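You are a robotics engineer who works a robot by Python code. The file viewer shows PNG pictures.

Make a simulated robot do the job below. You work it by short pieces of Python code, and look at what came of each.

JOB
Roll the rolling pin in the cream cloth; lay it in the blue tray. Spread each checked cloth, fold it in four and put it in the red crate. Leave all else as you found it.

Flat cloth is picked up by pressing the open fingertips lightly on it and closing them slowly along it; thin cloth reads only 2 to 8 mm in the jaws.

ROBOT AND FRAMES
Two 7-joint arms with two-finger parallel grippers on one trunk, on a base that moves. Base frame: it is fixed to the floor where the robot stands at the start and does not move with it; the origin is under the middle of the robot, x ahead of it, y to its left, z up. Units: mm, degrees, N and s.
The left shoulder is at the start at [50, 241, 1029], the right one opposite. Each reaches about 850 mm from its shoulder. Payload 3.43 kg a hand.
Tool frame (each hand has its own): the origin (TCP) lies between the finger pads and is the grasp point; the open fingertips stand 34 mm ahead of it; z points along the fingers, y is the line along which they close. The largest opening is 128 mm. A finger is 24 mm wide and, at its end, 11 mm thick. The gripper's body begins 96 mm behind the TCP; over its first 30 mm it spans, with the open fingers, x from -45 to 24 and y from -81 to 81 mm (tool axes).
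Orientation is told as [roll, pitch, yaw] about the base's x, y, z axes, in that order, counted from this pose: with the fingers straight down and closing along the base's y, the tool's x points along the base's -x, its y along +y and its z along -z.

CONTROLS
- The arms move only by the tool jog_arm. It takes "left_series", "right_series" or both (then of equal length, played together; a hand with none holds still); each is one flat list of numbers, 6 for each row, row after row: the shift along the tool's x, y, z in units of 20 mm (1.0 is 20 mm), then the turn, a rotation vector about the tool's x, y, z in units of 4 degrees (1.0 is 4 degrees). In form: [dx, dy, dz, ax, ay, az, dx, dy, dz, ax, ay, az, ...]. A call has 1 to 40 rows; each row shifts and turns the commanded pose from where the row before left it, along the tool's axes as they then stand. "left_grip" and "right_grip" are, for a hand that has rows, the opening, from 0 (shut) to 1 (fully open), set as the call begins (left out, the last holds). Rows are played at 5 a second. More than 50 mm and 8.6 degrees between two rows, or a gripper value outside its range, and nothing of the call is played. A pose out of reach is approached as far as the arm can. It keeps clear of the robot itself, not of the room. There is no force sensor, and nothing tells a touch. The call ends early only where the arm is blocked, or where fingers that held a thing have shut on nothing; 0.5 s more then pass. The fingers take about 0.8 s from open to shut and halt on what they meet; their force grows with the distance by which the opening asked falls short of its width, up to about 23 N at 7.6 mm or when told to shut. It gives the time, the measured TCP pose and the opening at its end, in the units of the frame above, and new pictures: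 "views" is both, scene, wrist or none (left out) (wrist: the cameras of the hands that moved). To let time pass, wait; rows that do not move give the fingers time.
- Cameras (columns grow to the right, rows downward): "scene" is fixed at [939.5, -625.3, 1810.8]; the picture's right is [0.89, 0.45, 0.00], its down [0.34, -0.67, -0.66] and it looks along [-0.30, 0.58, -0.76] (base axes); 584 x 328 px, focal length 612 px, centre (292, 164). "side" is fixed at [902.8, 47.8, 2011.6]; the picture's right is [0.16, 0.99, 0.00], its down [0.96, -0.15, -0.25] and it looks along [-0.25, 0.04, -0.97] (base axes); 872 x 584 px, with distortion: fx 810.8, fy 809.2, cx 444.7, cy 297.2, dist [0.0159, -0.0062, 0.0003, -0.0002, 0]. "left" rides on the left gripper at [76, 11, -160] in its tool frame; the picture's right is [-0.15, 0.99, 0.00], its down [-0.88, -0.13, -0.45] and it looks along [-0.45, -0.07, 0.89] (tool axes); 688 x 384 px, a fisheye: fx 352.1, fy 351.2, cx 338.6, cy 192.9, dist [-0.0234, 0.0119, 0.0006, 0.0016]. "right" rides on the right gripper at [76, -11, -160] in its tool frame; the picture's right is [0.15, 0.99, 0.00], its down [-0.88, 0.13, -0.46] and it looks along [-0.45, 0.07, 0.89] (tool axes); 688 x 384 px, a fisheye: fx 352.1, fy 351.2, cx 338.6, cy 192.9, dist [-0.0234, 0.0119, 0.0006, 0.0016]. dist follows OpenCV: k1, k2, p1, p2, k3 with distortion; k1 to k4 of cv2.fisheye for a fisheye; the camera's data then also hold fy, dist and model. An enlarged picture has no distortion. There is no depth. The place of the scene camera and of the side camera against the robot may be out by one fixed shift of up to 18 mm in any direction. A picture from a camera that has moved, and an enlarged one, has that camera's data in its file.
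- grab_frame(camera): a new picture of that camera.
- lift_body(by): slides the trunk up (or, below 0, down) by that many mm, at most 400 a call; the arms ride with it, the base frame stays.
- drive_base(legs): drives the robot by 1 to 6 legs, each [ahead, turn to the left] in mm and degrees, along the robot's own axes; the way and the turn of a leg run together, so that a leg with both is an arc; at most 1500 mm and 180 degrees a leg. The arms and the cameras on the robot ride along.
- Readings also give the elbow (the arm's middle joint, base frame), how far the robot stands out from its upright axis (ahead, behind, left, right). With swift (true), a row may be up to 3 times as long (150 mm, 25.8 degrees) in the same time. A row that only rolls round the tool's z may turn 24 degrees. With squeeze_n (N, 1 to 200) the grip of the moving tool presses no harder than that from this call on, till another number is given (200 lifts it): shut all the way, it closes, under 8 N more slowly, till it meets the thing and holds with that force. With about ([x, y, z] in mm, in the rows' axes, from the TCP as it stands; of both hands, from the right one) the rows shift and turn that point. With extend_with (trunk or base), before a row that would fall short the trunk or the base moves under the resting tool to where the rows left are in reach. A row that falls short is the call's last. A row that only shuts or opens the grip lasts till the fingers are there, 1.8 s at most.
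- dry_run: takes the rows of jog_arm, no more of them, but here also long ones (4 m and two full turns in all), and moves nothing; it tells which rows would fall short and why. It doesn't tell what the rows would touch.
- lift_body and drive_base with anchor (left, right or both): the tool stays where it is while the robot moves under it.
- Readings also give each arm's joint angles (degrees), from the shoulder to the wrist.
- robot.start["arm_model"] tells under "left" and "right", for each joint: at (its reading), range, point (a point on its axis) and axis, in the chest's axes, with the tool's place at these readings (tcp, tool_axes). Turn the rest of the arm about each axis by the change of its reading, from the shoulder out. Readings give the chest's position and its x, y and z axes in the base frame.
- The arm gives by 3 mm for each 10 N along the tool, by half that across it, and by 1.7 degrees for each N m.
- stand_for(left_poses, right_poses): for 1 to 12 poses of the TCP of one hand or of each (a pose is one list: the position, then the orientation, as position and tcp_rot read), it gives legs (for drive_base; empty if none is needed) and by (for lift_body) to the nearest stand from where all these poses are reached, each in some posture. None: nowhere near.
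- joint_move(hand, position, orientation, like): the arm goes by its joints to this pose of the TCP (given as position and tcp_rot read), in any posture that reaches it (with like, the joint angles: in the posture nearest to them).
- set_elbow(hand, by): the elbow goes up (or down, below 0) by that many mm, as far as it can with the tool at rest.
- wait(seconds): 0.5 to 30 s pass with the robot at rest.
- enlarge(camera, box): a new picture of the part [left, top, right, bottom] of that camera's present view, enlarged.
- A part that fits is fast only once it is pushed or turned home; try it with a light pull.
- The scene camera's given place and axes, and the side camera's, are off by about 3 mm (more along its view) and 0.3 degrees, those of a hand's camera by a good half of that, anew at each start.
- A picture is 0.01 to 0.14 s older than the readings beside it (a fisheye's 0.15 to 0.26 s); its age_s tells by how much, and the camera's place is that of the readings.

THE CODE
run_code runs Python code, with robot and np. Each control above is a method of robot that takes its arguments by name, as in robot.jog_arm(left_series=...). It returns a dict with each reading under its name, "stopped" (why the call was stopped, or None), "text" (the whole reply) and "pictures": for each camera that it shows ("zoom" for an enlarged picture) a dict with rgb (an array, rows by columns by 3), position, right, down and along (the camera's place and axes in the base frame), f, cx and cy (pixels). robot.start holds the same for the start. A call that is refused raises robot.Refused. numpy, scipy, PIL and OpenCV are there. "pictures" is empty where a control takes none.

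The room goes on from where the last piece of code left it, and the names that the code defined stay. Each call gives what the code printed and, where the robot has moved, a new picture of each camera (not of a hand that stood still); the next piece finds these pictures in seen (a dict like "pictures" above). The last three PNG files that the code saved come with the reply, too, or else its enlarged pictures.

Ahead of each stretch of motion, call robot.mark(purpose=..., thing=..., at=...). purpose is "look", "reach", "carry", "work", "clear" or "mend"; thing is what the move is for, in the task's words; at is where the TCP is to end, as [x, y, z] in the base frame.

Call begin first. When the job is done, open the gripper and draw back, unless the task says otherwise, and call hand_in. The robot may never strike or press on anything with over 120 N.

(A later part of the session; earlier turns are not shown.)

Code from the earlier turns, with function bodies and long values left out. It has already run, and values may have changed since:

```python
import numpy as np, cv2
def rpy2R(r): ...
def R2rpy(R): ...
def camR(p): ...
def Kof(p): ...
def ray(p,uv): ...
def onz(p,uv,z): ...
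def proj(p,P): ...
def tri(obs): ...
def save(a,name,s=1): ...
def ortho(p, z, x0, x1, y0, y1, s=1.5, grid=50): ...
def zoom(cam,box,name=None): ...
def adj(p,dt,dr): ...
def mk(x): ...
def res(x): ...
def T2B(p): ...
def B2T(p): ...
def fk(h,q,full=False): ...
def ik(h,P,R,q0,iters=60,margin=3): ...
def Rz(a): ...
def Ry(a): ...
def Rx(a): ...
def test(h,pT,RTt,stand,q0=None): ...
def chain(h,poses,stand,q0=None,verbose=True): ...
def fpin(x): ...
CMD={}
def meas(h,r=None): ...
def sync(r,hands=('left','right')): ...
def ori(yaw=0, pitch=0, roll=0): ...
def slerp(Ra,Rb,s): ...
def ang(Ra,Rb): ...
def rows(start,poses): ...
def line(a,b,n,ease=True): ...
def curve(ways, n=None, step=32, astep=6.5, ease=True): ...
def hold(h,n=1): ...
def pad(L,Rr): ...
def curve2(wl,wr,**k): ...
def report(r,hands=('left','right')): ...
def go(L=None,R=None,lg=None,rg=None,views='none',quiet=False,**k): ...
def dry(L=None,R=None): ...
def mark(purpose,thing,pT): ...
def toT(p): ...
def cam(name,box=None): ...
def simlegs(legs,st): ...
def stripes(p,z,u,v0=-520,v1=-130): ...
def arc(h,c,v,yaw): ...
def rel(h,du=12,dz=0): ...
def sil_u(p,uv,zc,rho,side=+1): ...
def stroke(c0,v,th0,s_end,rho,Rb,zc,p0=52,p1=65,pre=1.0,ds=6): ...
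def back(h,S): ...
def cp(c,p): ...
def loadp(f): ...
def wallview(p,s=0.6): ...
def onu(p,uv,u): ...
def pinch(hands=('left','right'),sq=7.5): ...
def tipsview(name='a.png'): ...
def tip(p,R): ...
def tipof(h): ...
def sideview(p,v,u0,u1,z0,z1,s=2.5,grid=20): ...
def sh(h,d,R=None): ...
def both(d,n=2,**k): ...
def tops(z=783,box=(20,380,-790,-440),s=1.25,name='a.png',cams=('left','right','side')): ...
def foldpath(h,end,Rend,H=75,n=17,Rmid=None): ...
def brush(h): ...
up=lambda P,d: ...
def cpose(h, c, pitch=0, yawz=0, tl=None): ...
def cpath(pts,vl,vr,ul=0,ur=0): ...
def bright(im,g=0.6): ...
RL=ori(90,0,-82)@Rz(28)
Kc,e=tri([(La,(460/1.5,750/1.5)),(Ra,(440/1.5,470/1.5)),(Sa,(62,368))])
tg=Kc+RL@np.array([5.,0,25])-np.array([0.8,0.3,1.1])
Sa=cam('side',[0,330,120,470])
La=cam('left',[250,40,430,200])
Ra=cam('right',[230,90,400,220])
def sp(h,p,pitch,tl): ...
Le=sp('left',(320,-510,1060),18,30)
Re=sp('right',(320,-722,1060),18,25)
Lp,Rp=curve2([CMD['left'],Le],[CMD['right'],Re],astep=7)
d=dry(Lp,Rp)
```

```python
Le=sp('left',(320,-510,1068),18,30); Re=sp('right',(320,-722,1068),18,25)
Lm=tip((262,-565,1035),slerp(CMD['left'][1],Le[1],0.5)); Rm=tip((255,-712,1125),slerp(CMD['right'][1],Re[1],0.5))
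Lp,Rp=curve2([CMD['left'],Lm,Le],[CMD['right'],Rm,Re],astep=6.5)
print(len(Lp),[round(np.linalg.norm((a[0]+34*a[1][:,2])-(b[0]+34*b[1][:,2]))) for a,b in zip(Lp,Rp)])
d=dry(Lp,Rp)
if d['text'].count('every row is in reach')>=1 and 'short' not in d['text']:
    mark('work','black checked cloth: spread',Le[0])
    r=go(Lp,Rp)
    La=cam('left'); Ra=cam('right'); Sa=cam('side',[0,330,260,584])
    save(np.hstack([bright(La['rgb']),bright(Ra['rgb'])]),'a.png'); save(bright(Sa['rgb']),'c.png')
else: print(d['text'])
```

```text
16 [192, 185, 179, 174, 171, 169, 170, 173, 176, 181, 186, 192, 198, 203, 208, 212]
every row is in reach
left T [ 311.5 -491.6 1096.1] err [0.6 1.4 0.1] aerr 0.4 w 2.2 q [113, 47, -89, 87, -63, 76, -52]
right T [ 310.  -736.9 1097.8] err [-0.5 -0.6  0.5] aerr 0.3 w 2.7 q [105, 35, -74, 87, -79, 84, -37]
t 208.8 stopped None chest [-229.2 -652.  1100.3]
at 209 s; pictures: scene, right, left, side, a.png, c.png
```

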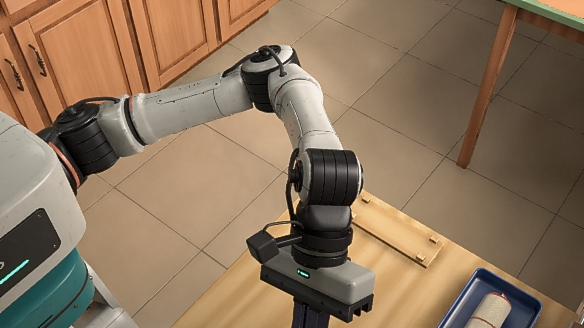

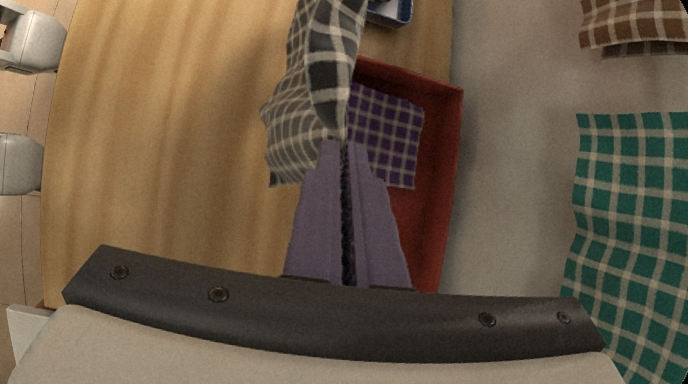

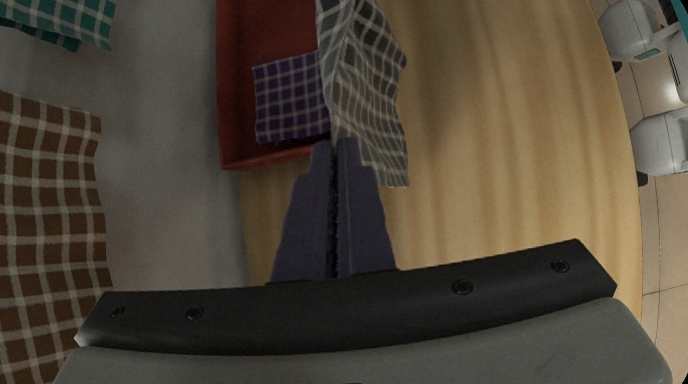

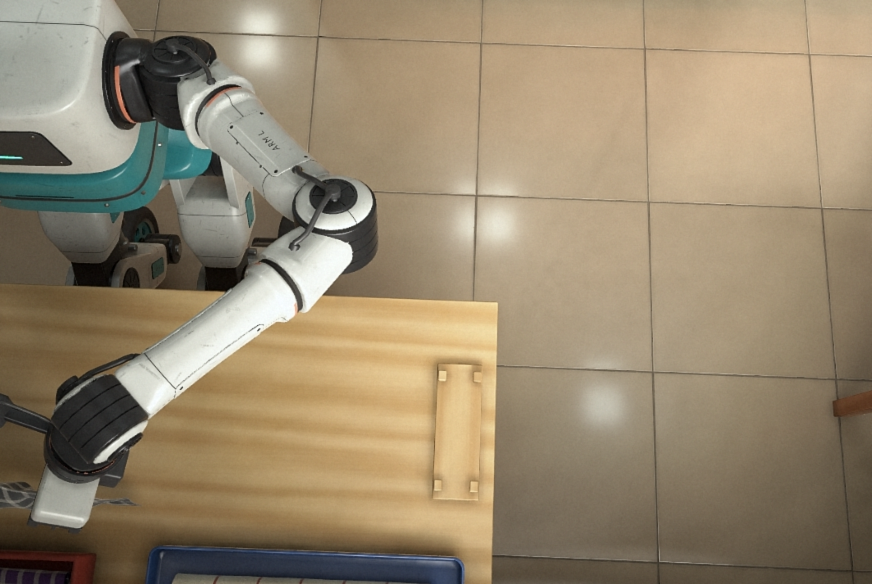

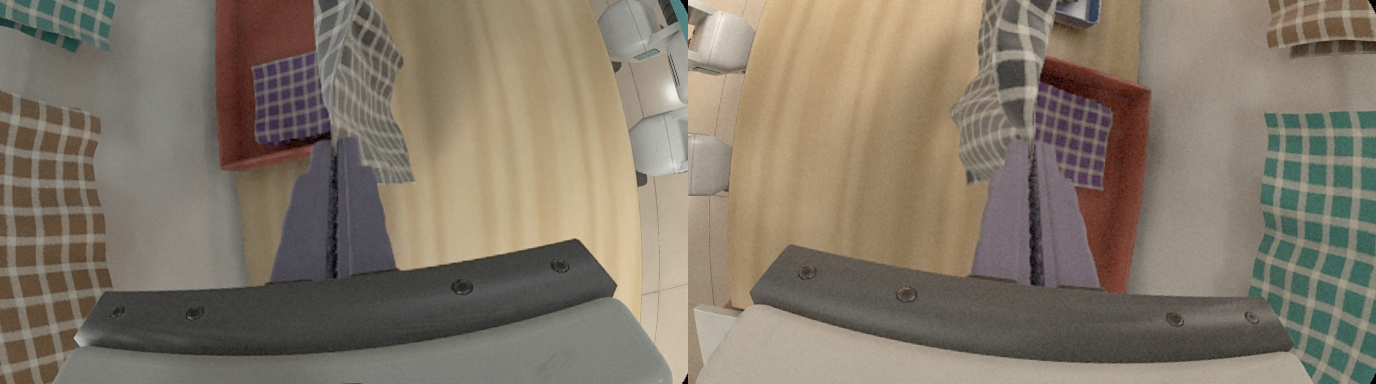

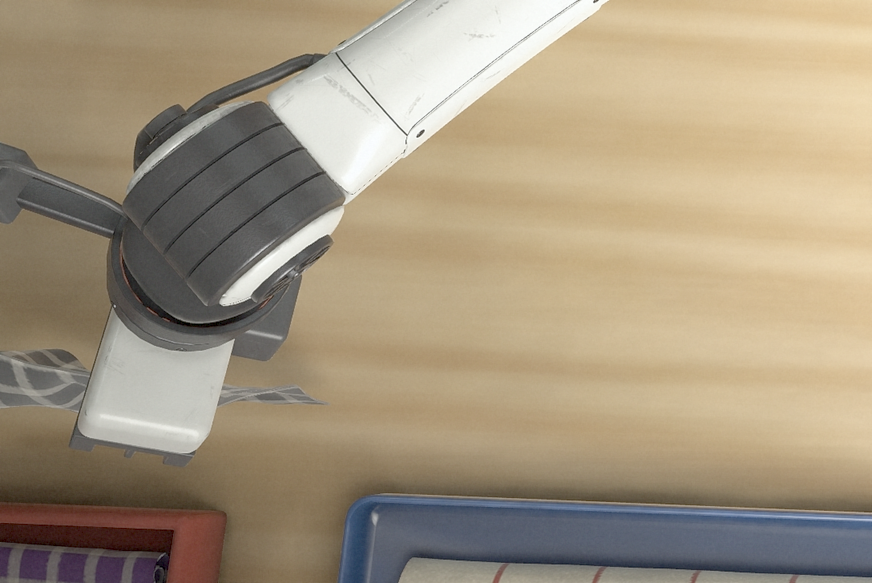

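```python
La=cam('left',[250,0,450,200]); Ra=cam('right',[220,0,420,200])
save(bright(La['rgb']),'a.png',1.5); save(bright(Ra['rgb']),'b.png',1.5)
```

```text
at 211 s; pictures: a.png, b.png
```

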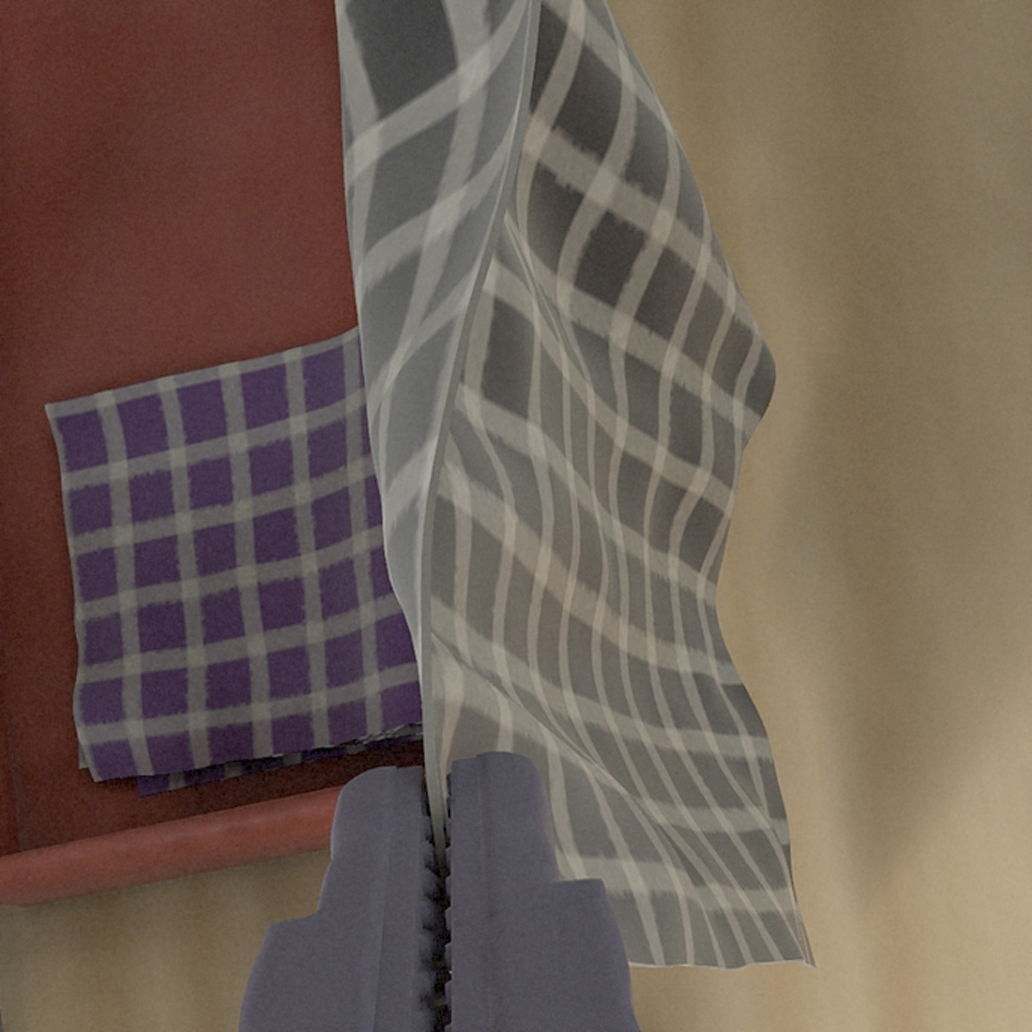

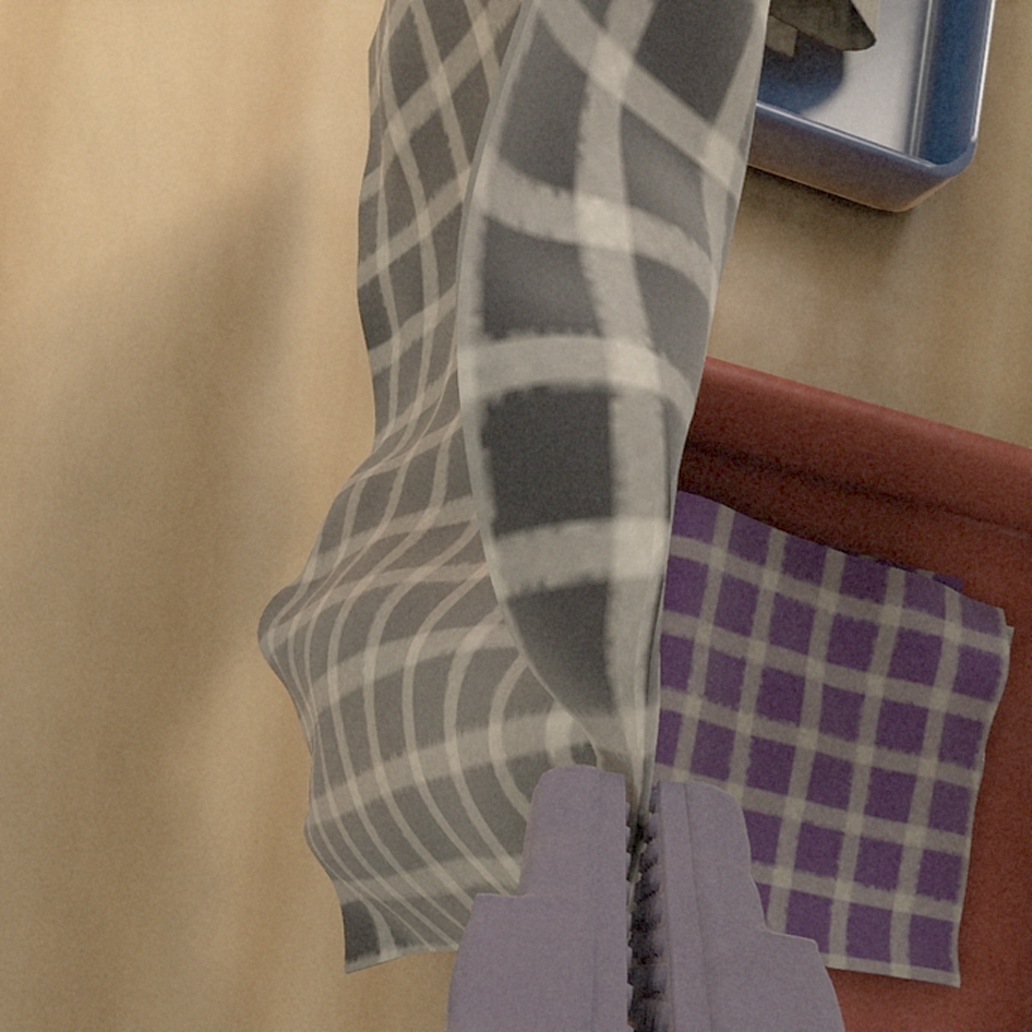

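```python
Sa=cam('side',[0,430,160,560]); save(Sa['rgb'],'a.png')
print(tri([(La,(775/1.5,375/1.5)),(Ra,(260/1.5,630/1.5))]))
for v in (-485,-495,-505):
    d=ray(La,np.array([[815/1.5,967/1.5]]))[0]; o=np.array(La['position']); print(o+d*(v-o[1])/d[1])
for v in (-735,-745,-755):
    d=ray(Ra,np.array([[345/1.5,972/1.5]]))[0]; o=np.array(Ra['position']); print(o+d*(v-o[1])/d[1])
```

```text
(array([ 299.9, -663.2,  831.1]), [0.6, 0.6])
[ 268.  -485.  1116.5]
[ 296.8 -495.   921.8]
[ 325.7 -505.   727.1]
[ 248.1 -735.  1244.4]
[ 296.9 -745.  1010.6]
[ 345.8 -755.   776.8]
at 211 s; pictures: a.png
```

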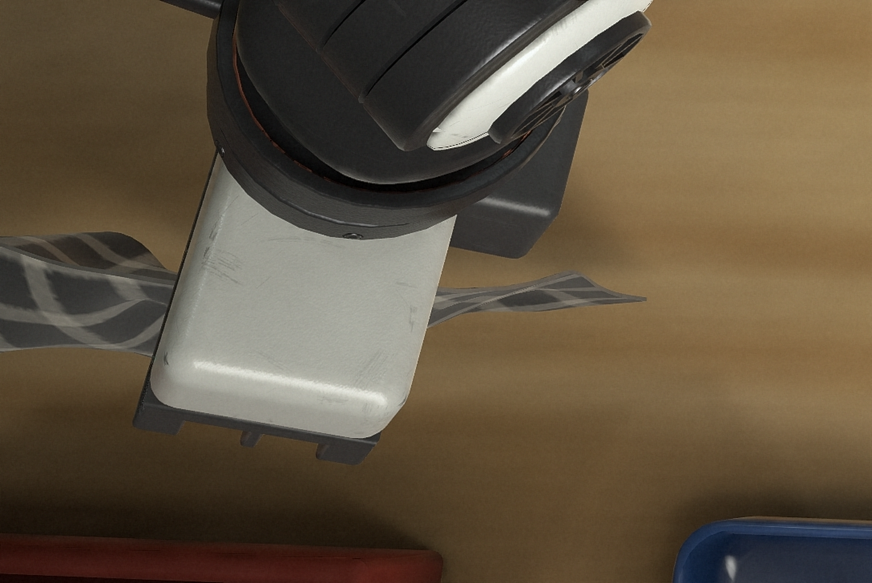

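```python
W=[(326,1036,18,.25),(310,1004,19,.5),(242,938,20,.8),(170,870,20,1),(110,818,16,1),(74,792,10,1)]
wl=[CMD['left']]+[sp('left',(u,-510+6*f,z),p,30-10*f) for u,z,p,f in W]
wr=[CMD['right']]+[sp('right',(u,-722-6*f,z),p,25-5*f) for u,z,p,f in W]
Lp,Rp=curve2(wl,wr,step=24)
print(len(Lp))
d=dry(Lp,Rp)
if 'short' not in d['text']:
    mark('work','black checked cloth: spread',Lp[-1][0])
    r=go(Lp,Rp)
    La=cam('left'); Ra=cam('right')
    save(np.hstack([bright(La['rgb']),bright(Ra['rgb'])]),'a.png')
else: print(d['text'])
```

```text
17
left hand would fall short: row 15, 17 (row 15: joint 4 at its end (1 is at the shoulder); short by 10.0 mm and 1.0 degrees; the last pose is in reach with the trunk moved by 50.0 mm; with extend_with the robot looks for a place from which the rows are in reach)
left hand would fall short: row 15, 17 (row 15: joint 4 at its end (1 is at the shoulder); short by 10.0 mm and 1.0 degrees; the last pose is in reach with the trunk moved by 50.0 mm; with extend_with the robot looks for a place from which the rows are in reach)
at 211 s; pictures: scene, side
```

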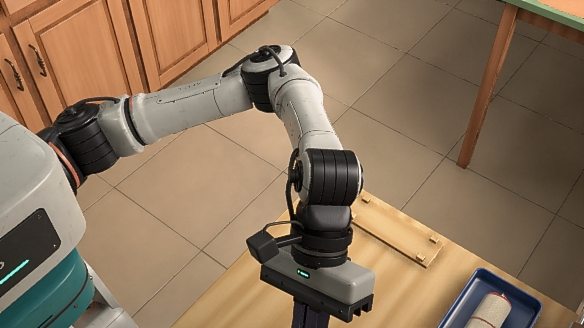

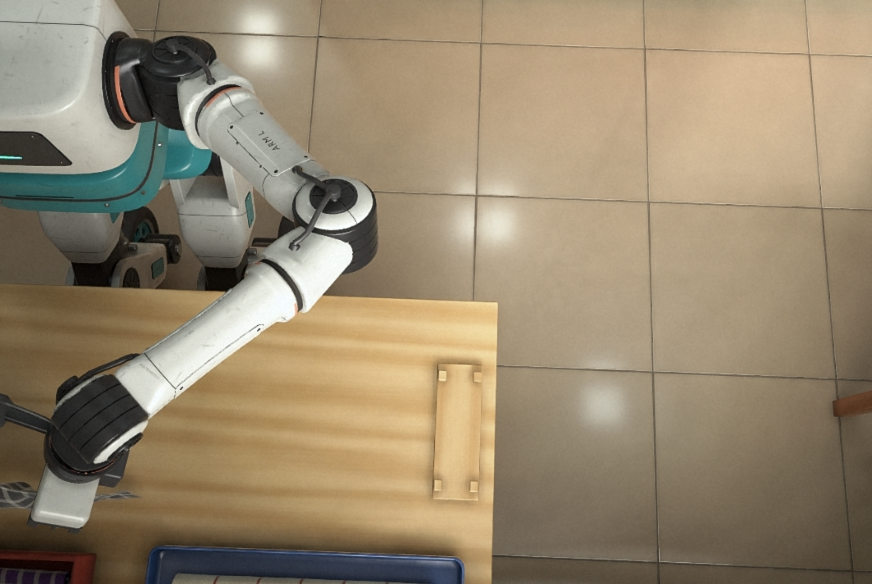

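```python
W=[(334,1036,18,.25),(320,1004,19,.5),(252,938,16,.8),(180,868,10,1),(120,815,4,1),(84,789,0,1)]
wl=[CMD['left']]+[sp('left',(u,-510+6*f,z),p,30-10*f) for u,z,p,f in W]
wr=[CMD['right']]+[sp('right',(u,-722-6*f,z),p,25-5*f) for u,z,p,f in W]
Lp,Rp=curve2(wl,wr,step=24)
print(len(Lp))
d=dry(Lp+[sh('left',(0,0,0)) and (Lp[-1][0]+[-12,0,0],Lp[-1][1])],Rp+[(Rp[-1][0]+[-12,0,0],Rp[-1][1])])
if 'short' not in d['text']:
    mark('work','black checked cloth: spread',Lp[-1][0])
    r=go(Lp,Rp)
    La=cam('left'); Ra=cam('right')
    save(np.hstack([bright(La['rgb']),bright(Ra['rgb'])]),'a.png')
```

```text
17
every row is in reach
left T [  83.  -493.4  821.3] err [-1.  -1.   0.4] aerr 0.5 w 2.2 q [96, 64, -110, 135, -91, 59, -21]
right T [  83.  -738.8  821. ] err [-1.   0.9  0.1] aerr 0.3 w 2.7 q [80, 50, -93, 134, -100, 67, -5]
t 214.6 stopped None chest [-229.1 -652.1 1099.1]
at 215 s; pictures: scene, right, left, side, a.png
```

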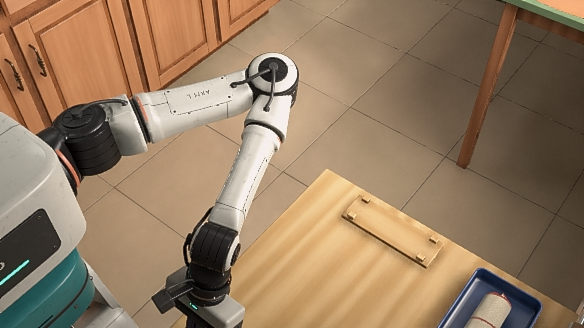

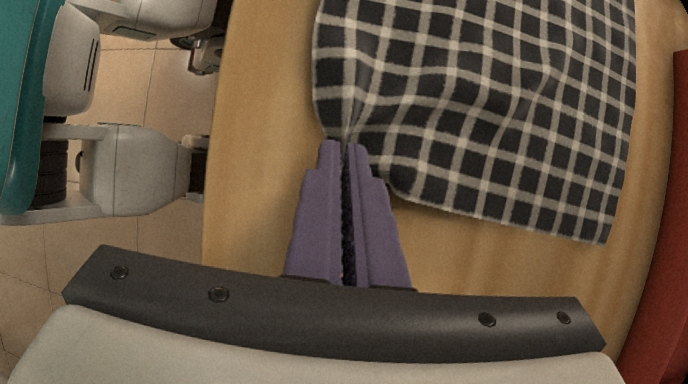

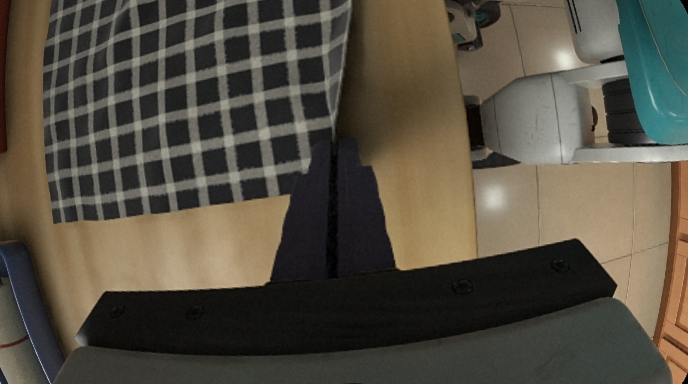

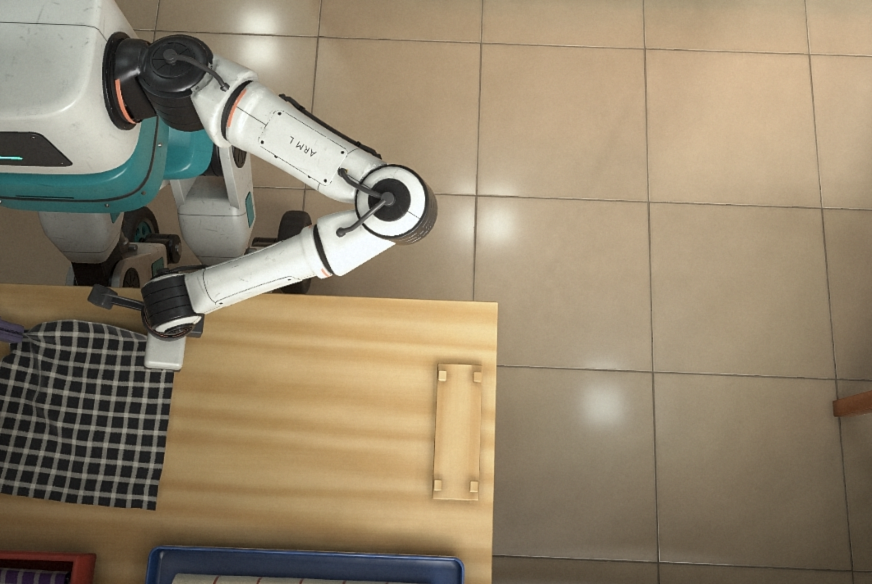

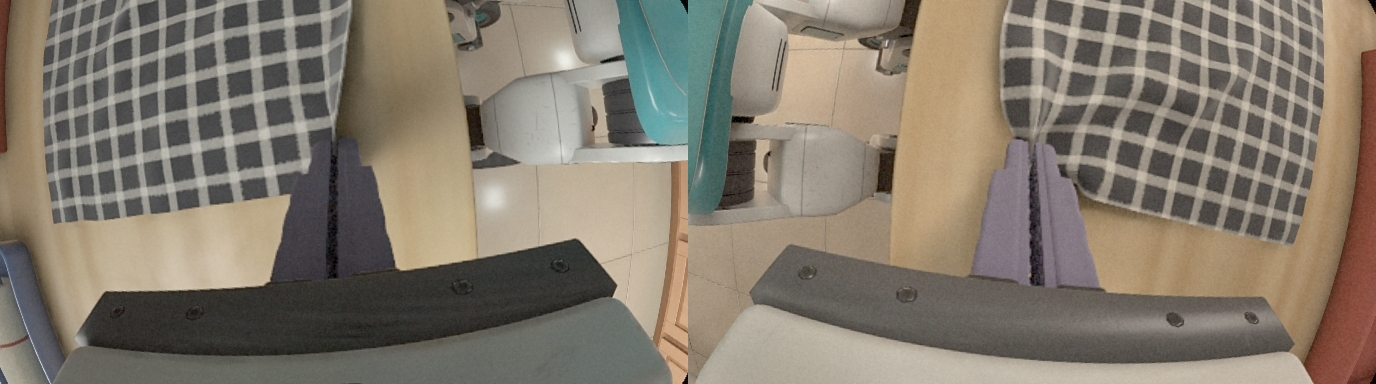

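```python
save(bright(cam('right',[280,80,460,240])['rgb']),'a.png',1.2)
save(bright(cam('side',[0,290,120,400])['rgb']),'b.png')
ps=tops(783,(20,380,-800,-440),1.25,'c.png')
```

```text
at 215 s; pictures: a.png, b.png, c.png
```

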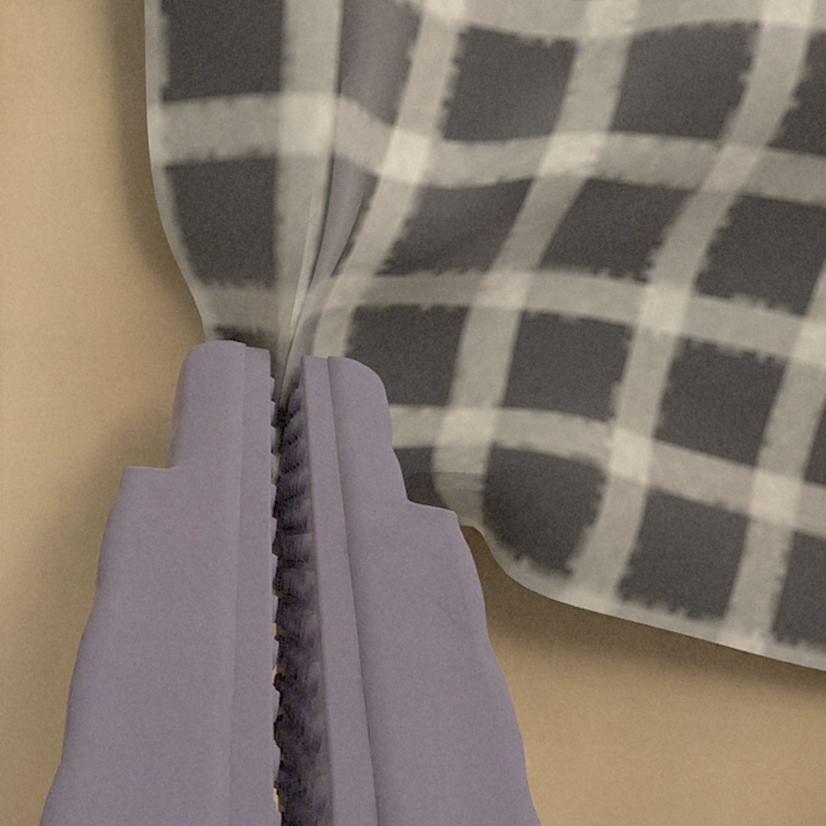

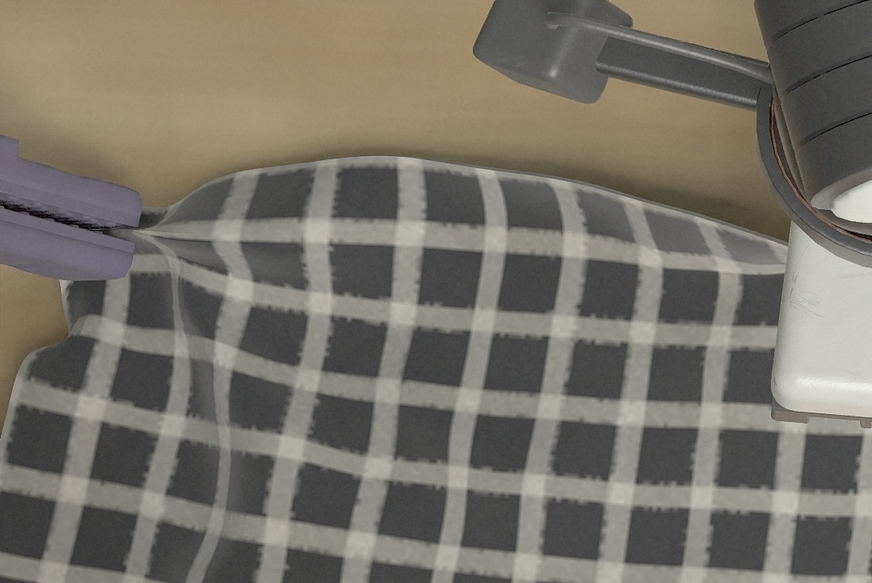

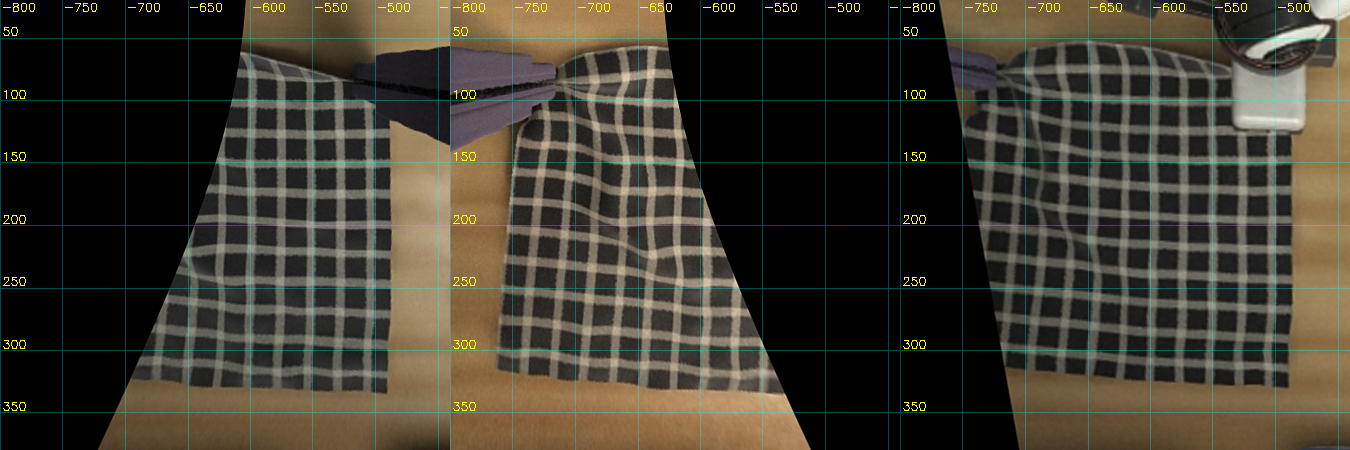

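```python
mark('clear','black checked cloth',CMD['left'][0]+[-12,0,45])
a=sh('left',(-12,0,0)); b=sh('right',(-12,-5,0))
r=go(line(CMD['left'],a,3,ease=False),line(CMD['right'],b,3,ease=False),lg=30,rg=30,squeeze_n=200)
a=sh('left',(-2,8,60)); b=sh('right',(-2,-8,60))
r=go(line(CMD['left'],a,4),line(CMD['right'],b,4))
ps=tops(783,(20,380,-800,-440),1.25,'c.png')
```

```text
left T [  71.8 -492.9  821.5] err [-0.2 -0.5  0.6] aerr 0.6 w 30.0 q [96, 65, -110, 137, -92, 59, -20]
right T [  71.6 -743.9  821.5] err [-0.4  0.7  0.6] aerr 0.3 w 29.7 q [80, 51, -93, 136, -100, 67, -4]
t 215.6 stopped None chest [-229.2 -652.  1099.1]
left T [  69.4 -485.3  882. ] err [-0.6 -0.9  1.1] aerr 0.5 w 30.0 q [104, 68, -104, 139, -80, 66, -22]
right T [  68.7 -752.4  881.3] err [-1.3  0.2  0.4] aerr 0.3 w 29.7 q [87, 54, -86, 139, -89, 72, -5]
t 216.8 stopped None chest [-229.2 -652.1 1101.3]
at 217 s; pictures: scene, right, left, side, c.png
```

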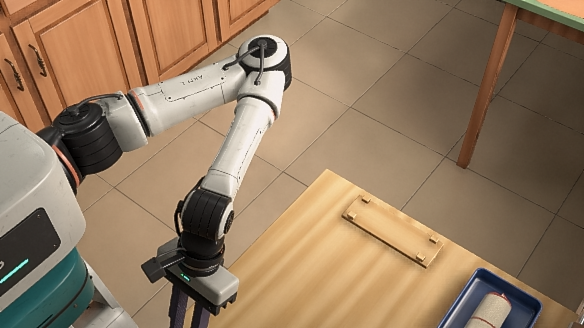

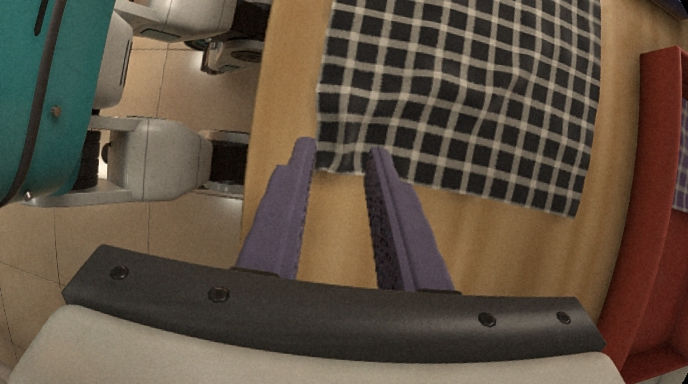

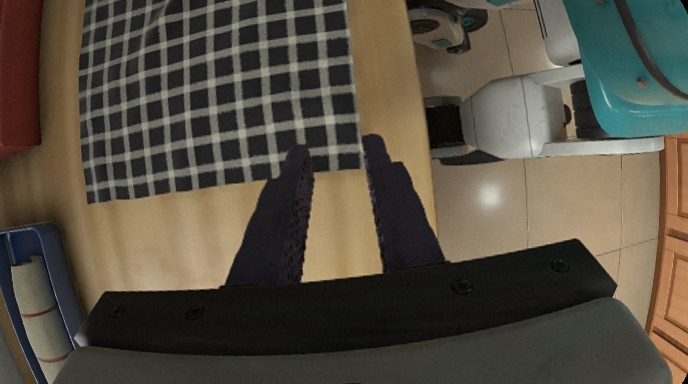

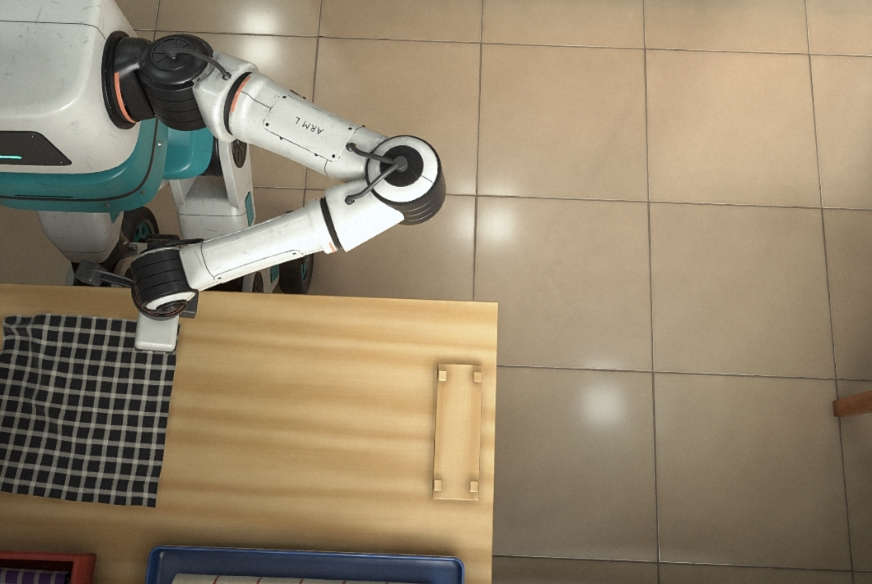

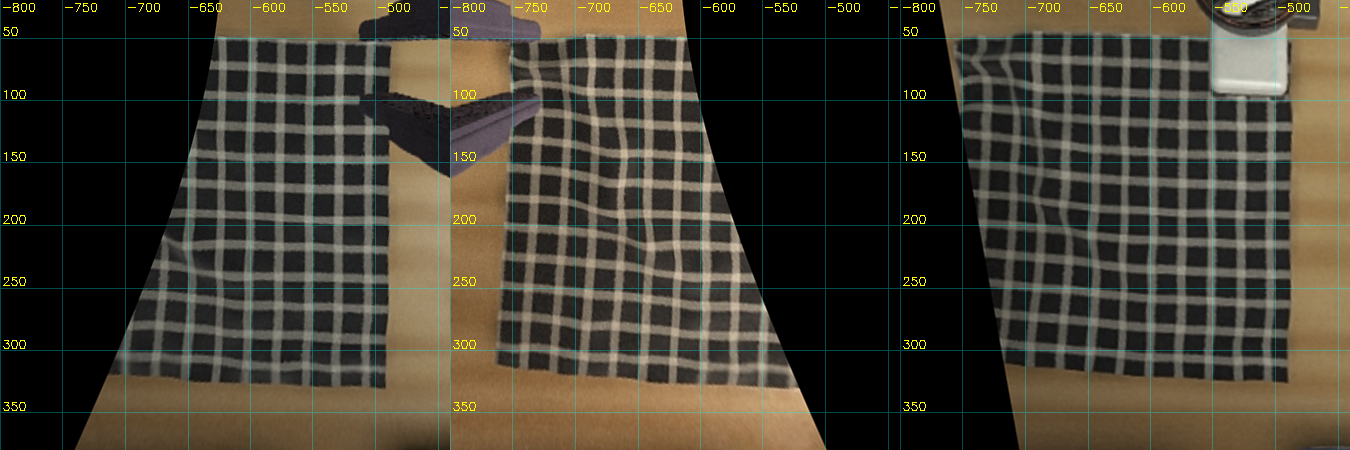

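```python
a=ortho(ps[0],783,30,350,-790,-470,s=3,grid=50); b=ortho(ps[1],783,30,350,-790,-470,s=3,grid=50)
m=np.where((np.arange(a.shape[1])[None,:,None]>(790-628)*3),a,b)
save(m,'a.png'); save(ortho(ps[2],783,30,350,-790,-470,s=3,grid=50),'b.png')
```

```text
at 217 s; pictures: a.png, b.png
```

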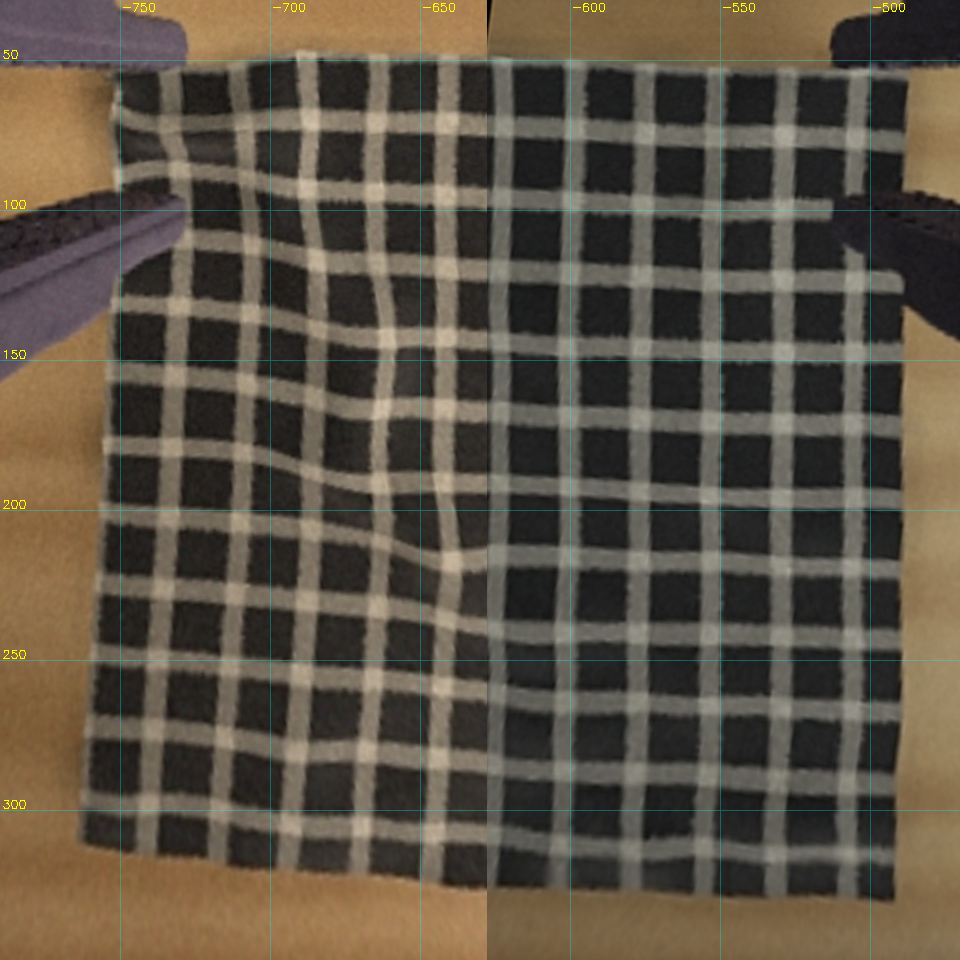

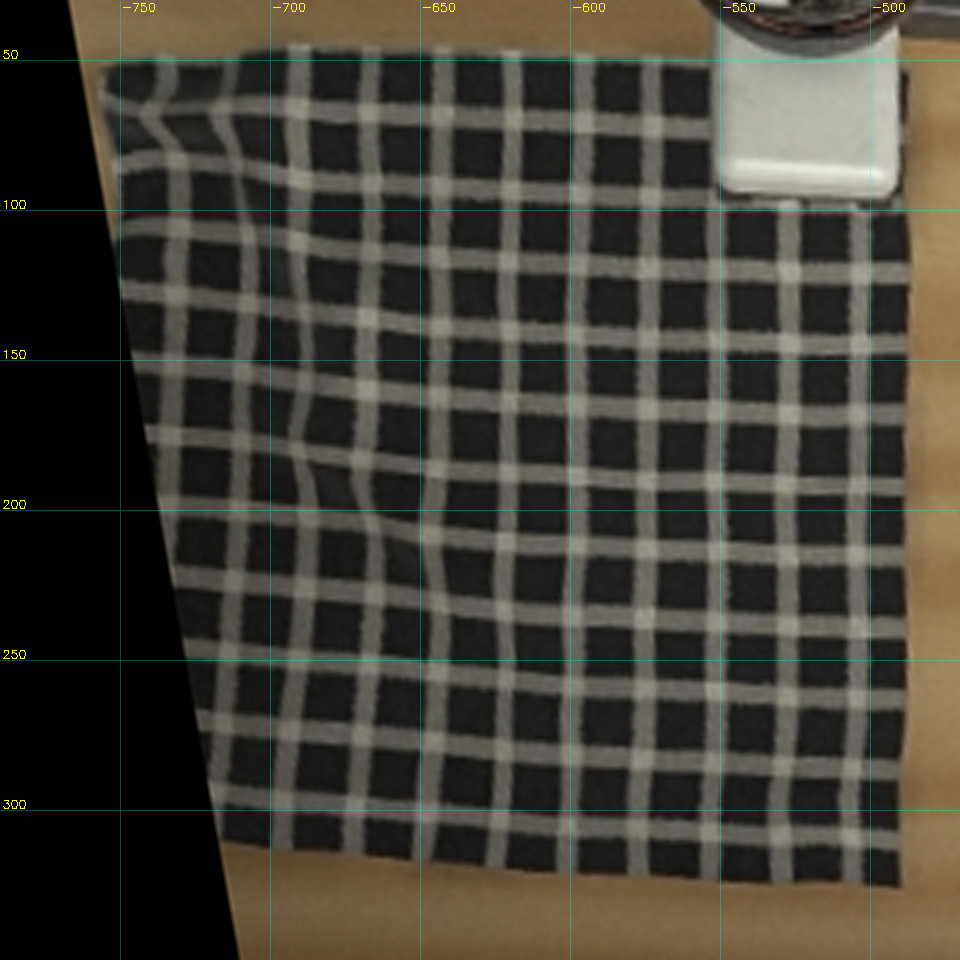

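```python
Le=(np.array([307,-629,832.]),ori(-2)); Re=(np.array([65,-624,832.]),ori(-2))
Lm=(np.array([235,-555,885.]),slerp(CMD['left'][1],Le[1],0.5)); Rm=(np.array([68,-715,880.]),slerp(CMD['right'][1],Re[1],0.55))
Lp,Rp=curve2([CMD['left'],Lm,Le],[CMD['right'],Rm,Re],astep=7)
def okd(Lp,Rp):
    d=robot_dry(Lp,Rp) if 'robot_dry' in globals() else dry(Lp,Rp)
    return 'short' not in d['text'] and 'in reach' in d['text']
print(len(Lp))
if okd(Lp,Rp):
    mark('reach','black checked cloth: middle of far and near edge',Le[0]-[0,0,17])
    r=go(Lp,Rp,lg=58,rg=58)
    ps=tops(783,(20,380,-800,-440),1.25,'c.png')
    tipsview('a.png')
```

```text
14
every row is in reach
left T [ 307.2 -629.2  832.7] err [ 0.2 -0.2  0.7] aerr 0.4 w 58.1 q [93, 7, -101, 65, -82, 81, -125]
right T [  64.3 -624.2  832.4] err [-0.7 -0.2  0.4] aerr 0.3 w 57.8 q [89, 8, -95, 115, -93, 86, -71]
t 220.2 stopped None chest [-229.1 -652.2 1099.4]
at 220 s; pictures: scene, right, left, side, c.png, a.png
```

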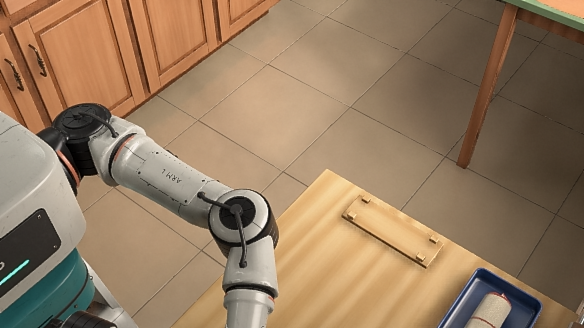

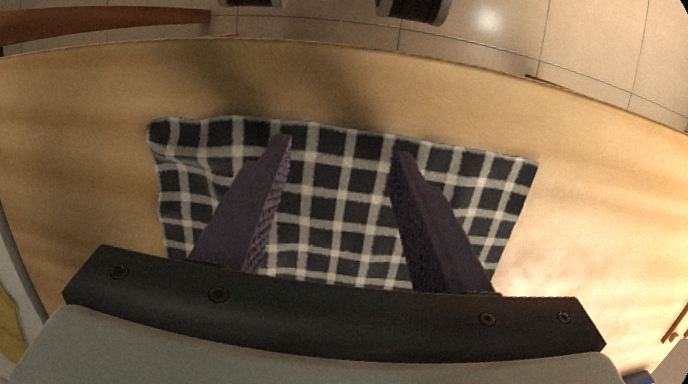

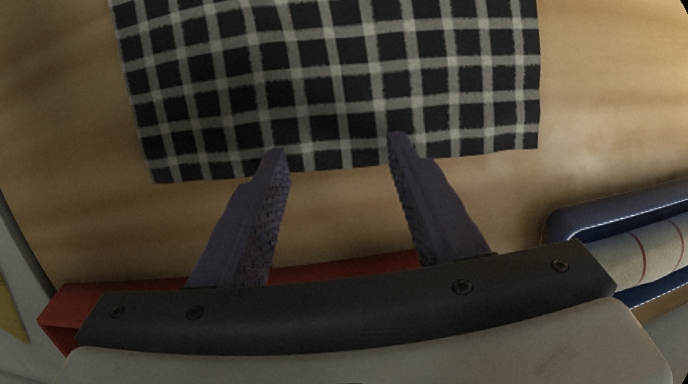

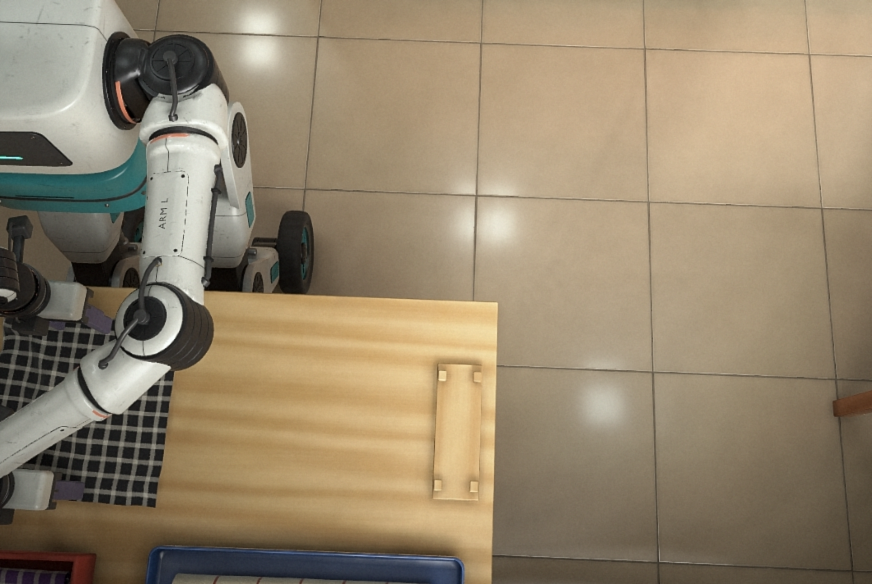

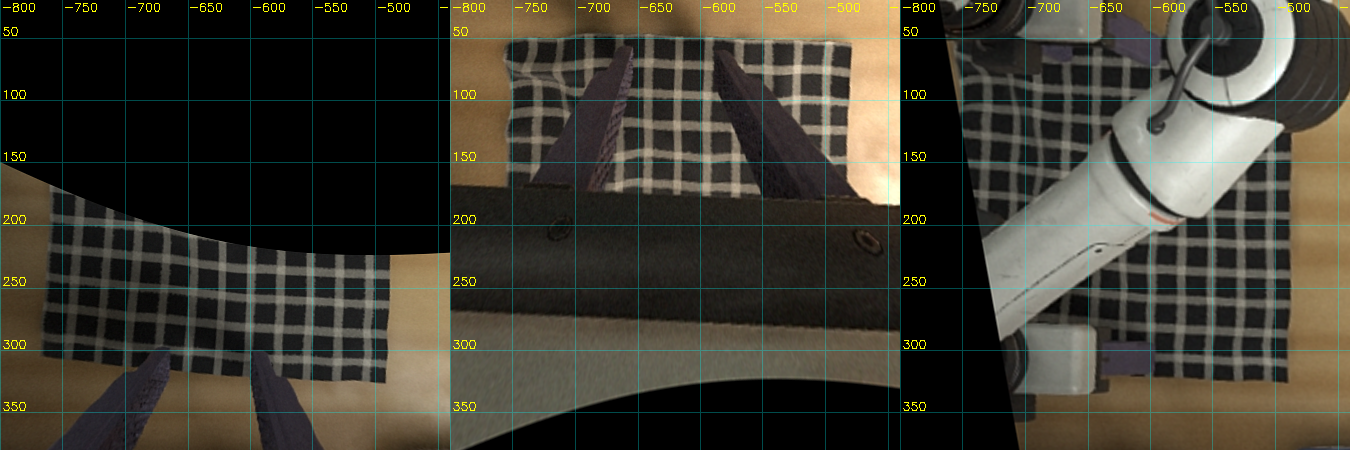

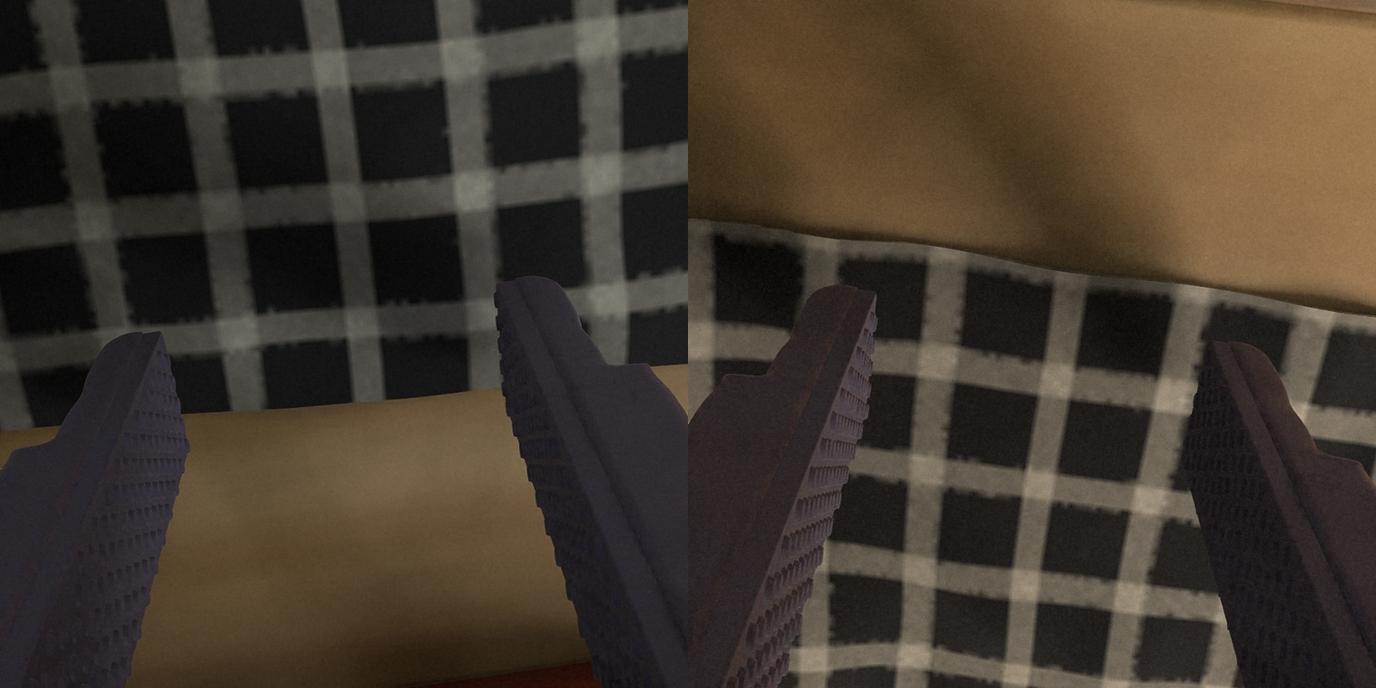

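```python
Le=(np.array([306,-629,814.2]),ori(-2)); Re=(np.array([66,-622,814.3]),ori(-2))
r=go(line(CMD['left'],Le,3),line(CMD['right'],Re,3))
```

```text
left T [ 306.  -628.9  815.9] err [-0.   0.1  1.7] aerr 0.5 w 58.1 q [91, 7, -102, 65, -83, 80, -125]
right T [  65.7 -622.   815.8] err [-0.3  0.   1.5] aerr 0.3 w 57.8 q [87, 8, -97, 114, -95, 84, -71]
t 221.1 stopped None chest [-229.5 -652.2 1099.6]
at 221 s; pictures: scene, right, left, side
```

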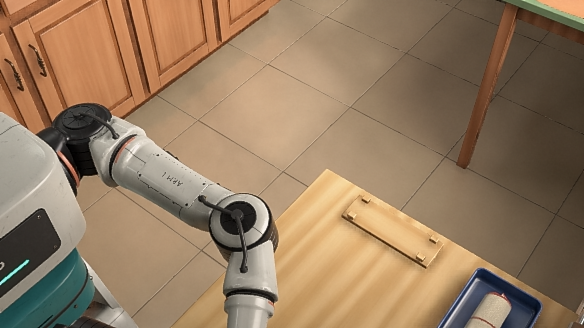

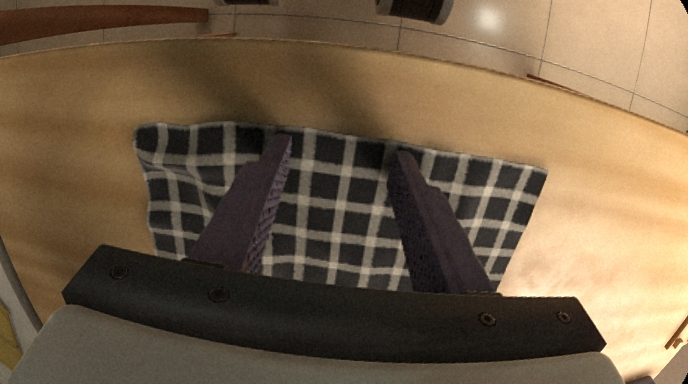

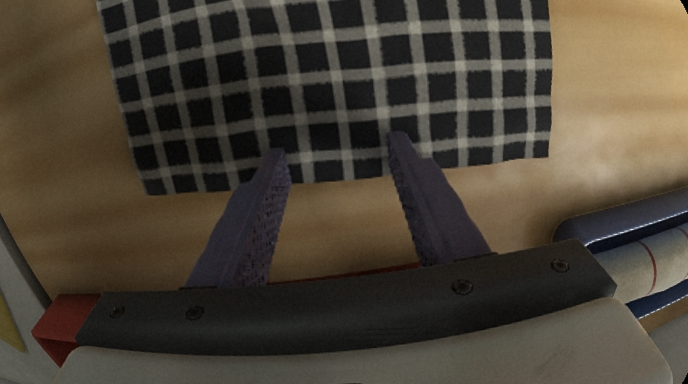

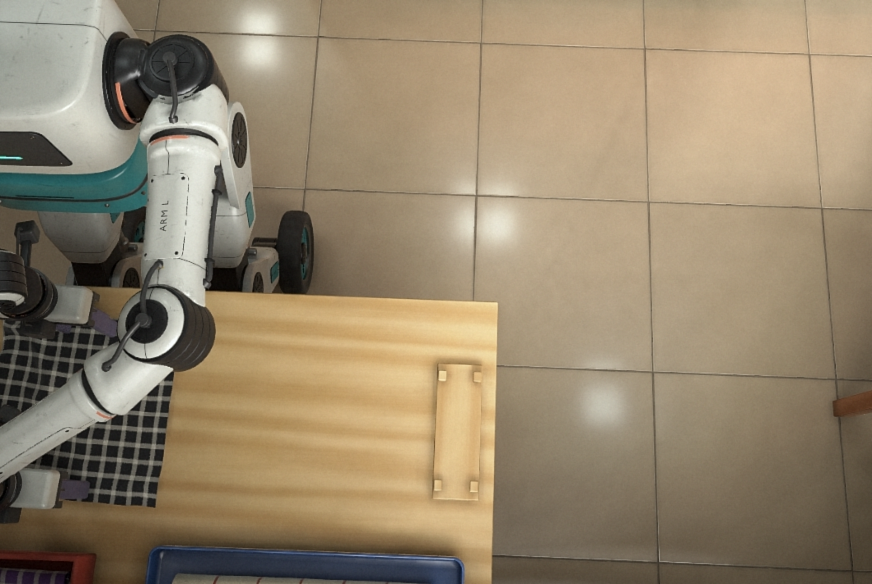

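```python
r=go(hold('left'),hold('right'),lg=0,rg=0,squeeze_n=7.5)
tipsview('a.png')
```

```text
left T [ 305.4 -628.6  815.8] err [-0.6  0.4  1.6] aerr 0.2 w 3.2 q [92, 7, -102, 65, -83, 80, -125]
right T [  65.7 -621.4  815.8] err [-0.3  0.6  1.5] aerr 0.4 w 3.0 q [87, 8, -97, 114, -96, 84, -71]
t 225.9 stopped None chest [-229.4 -652.1 1099.4]
at 226 s; pictures: scene, right, left, side, a.png
```

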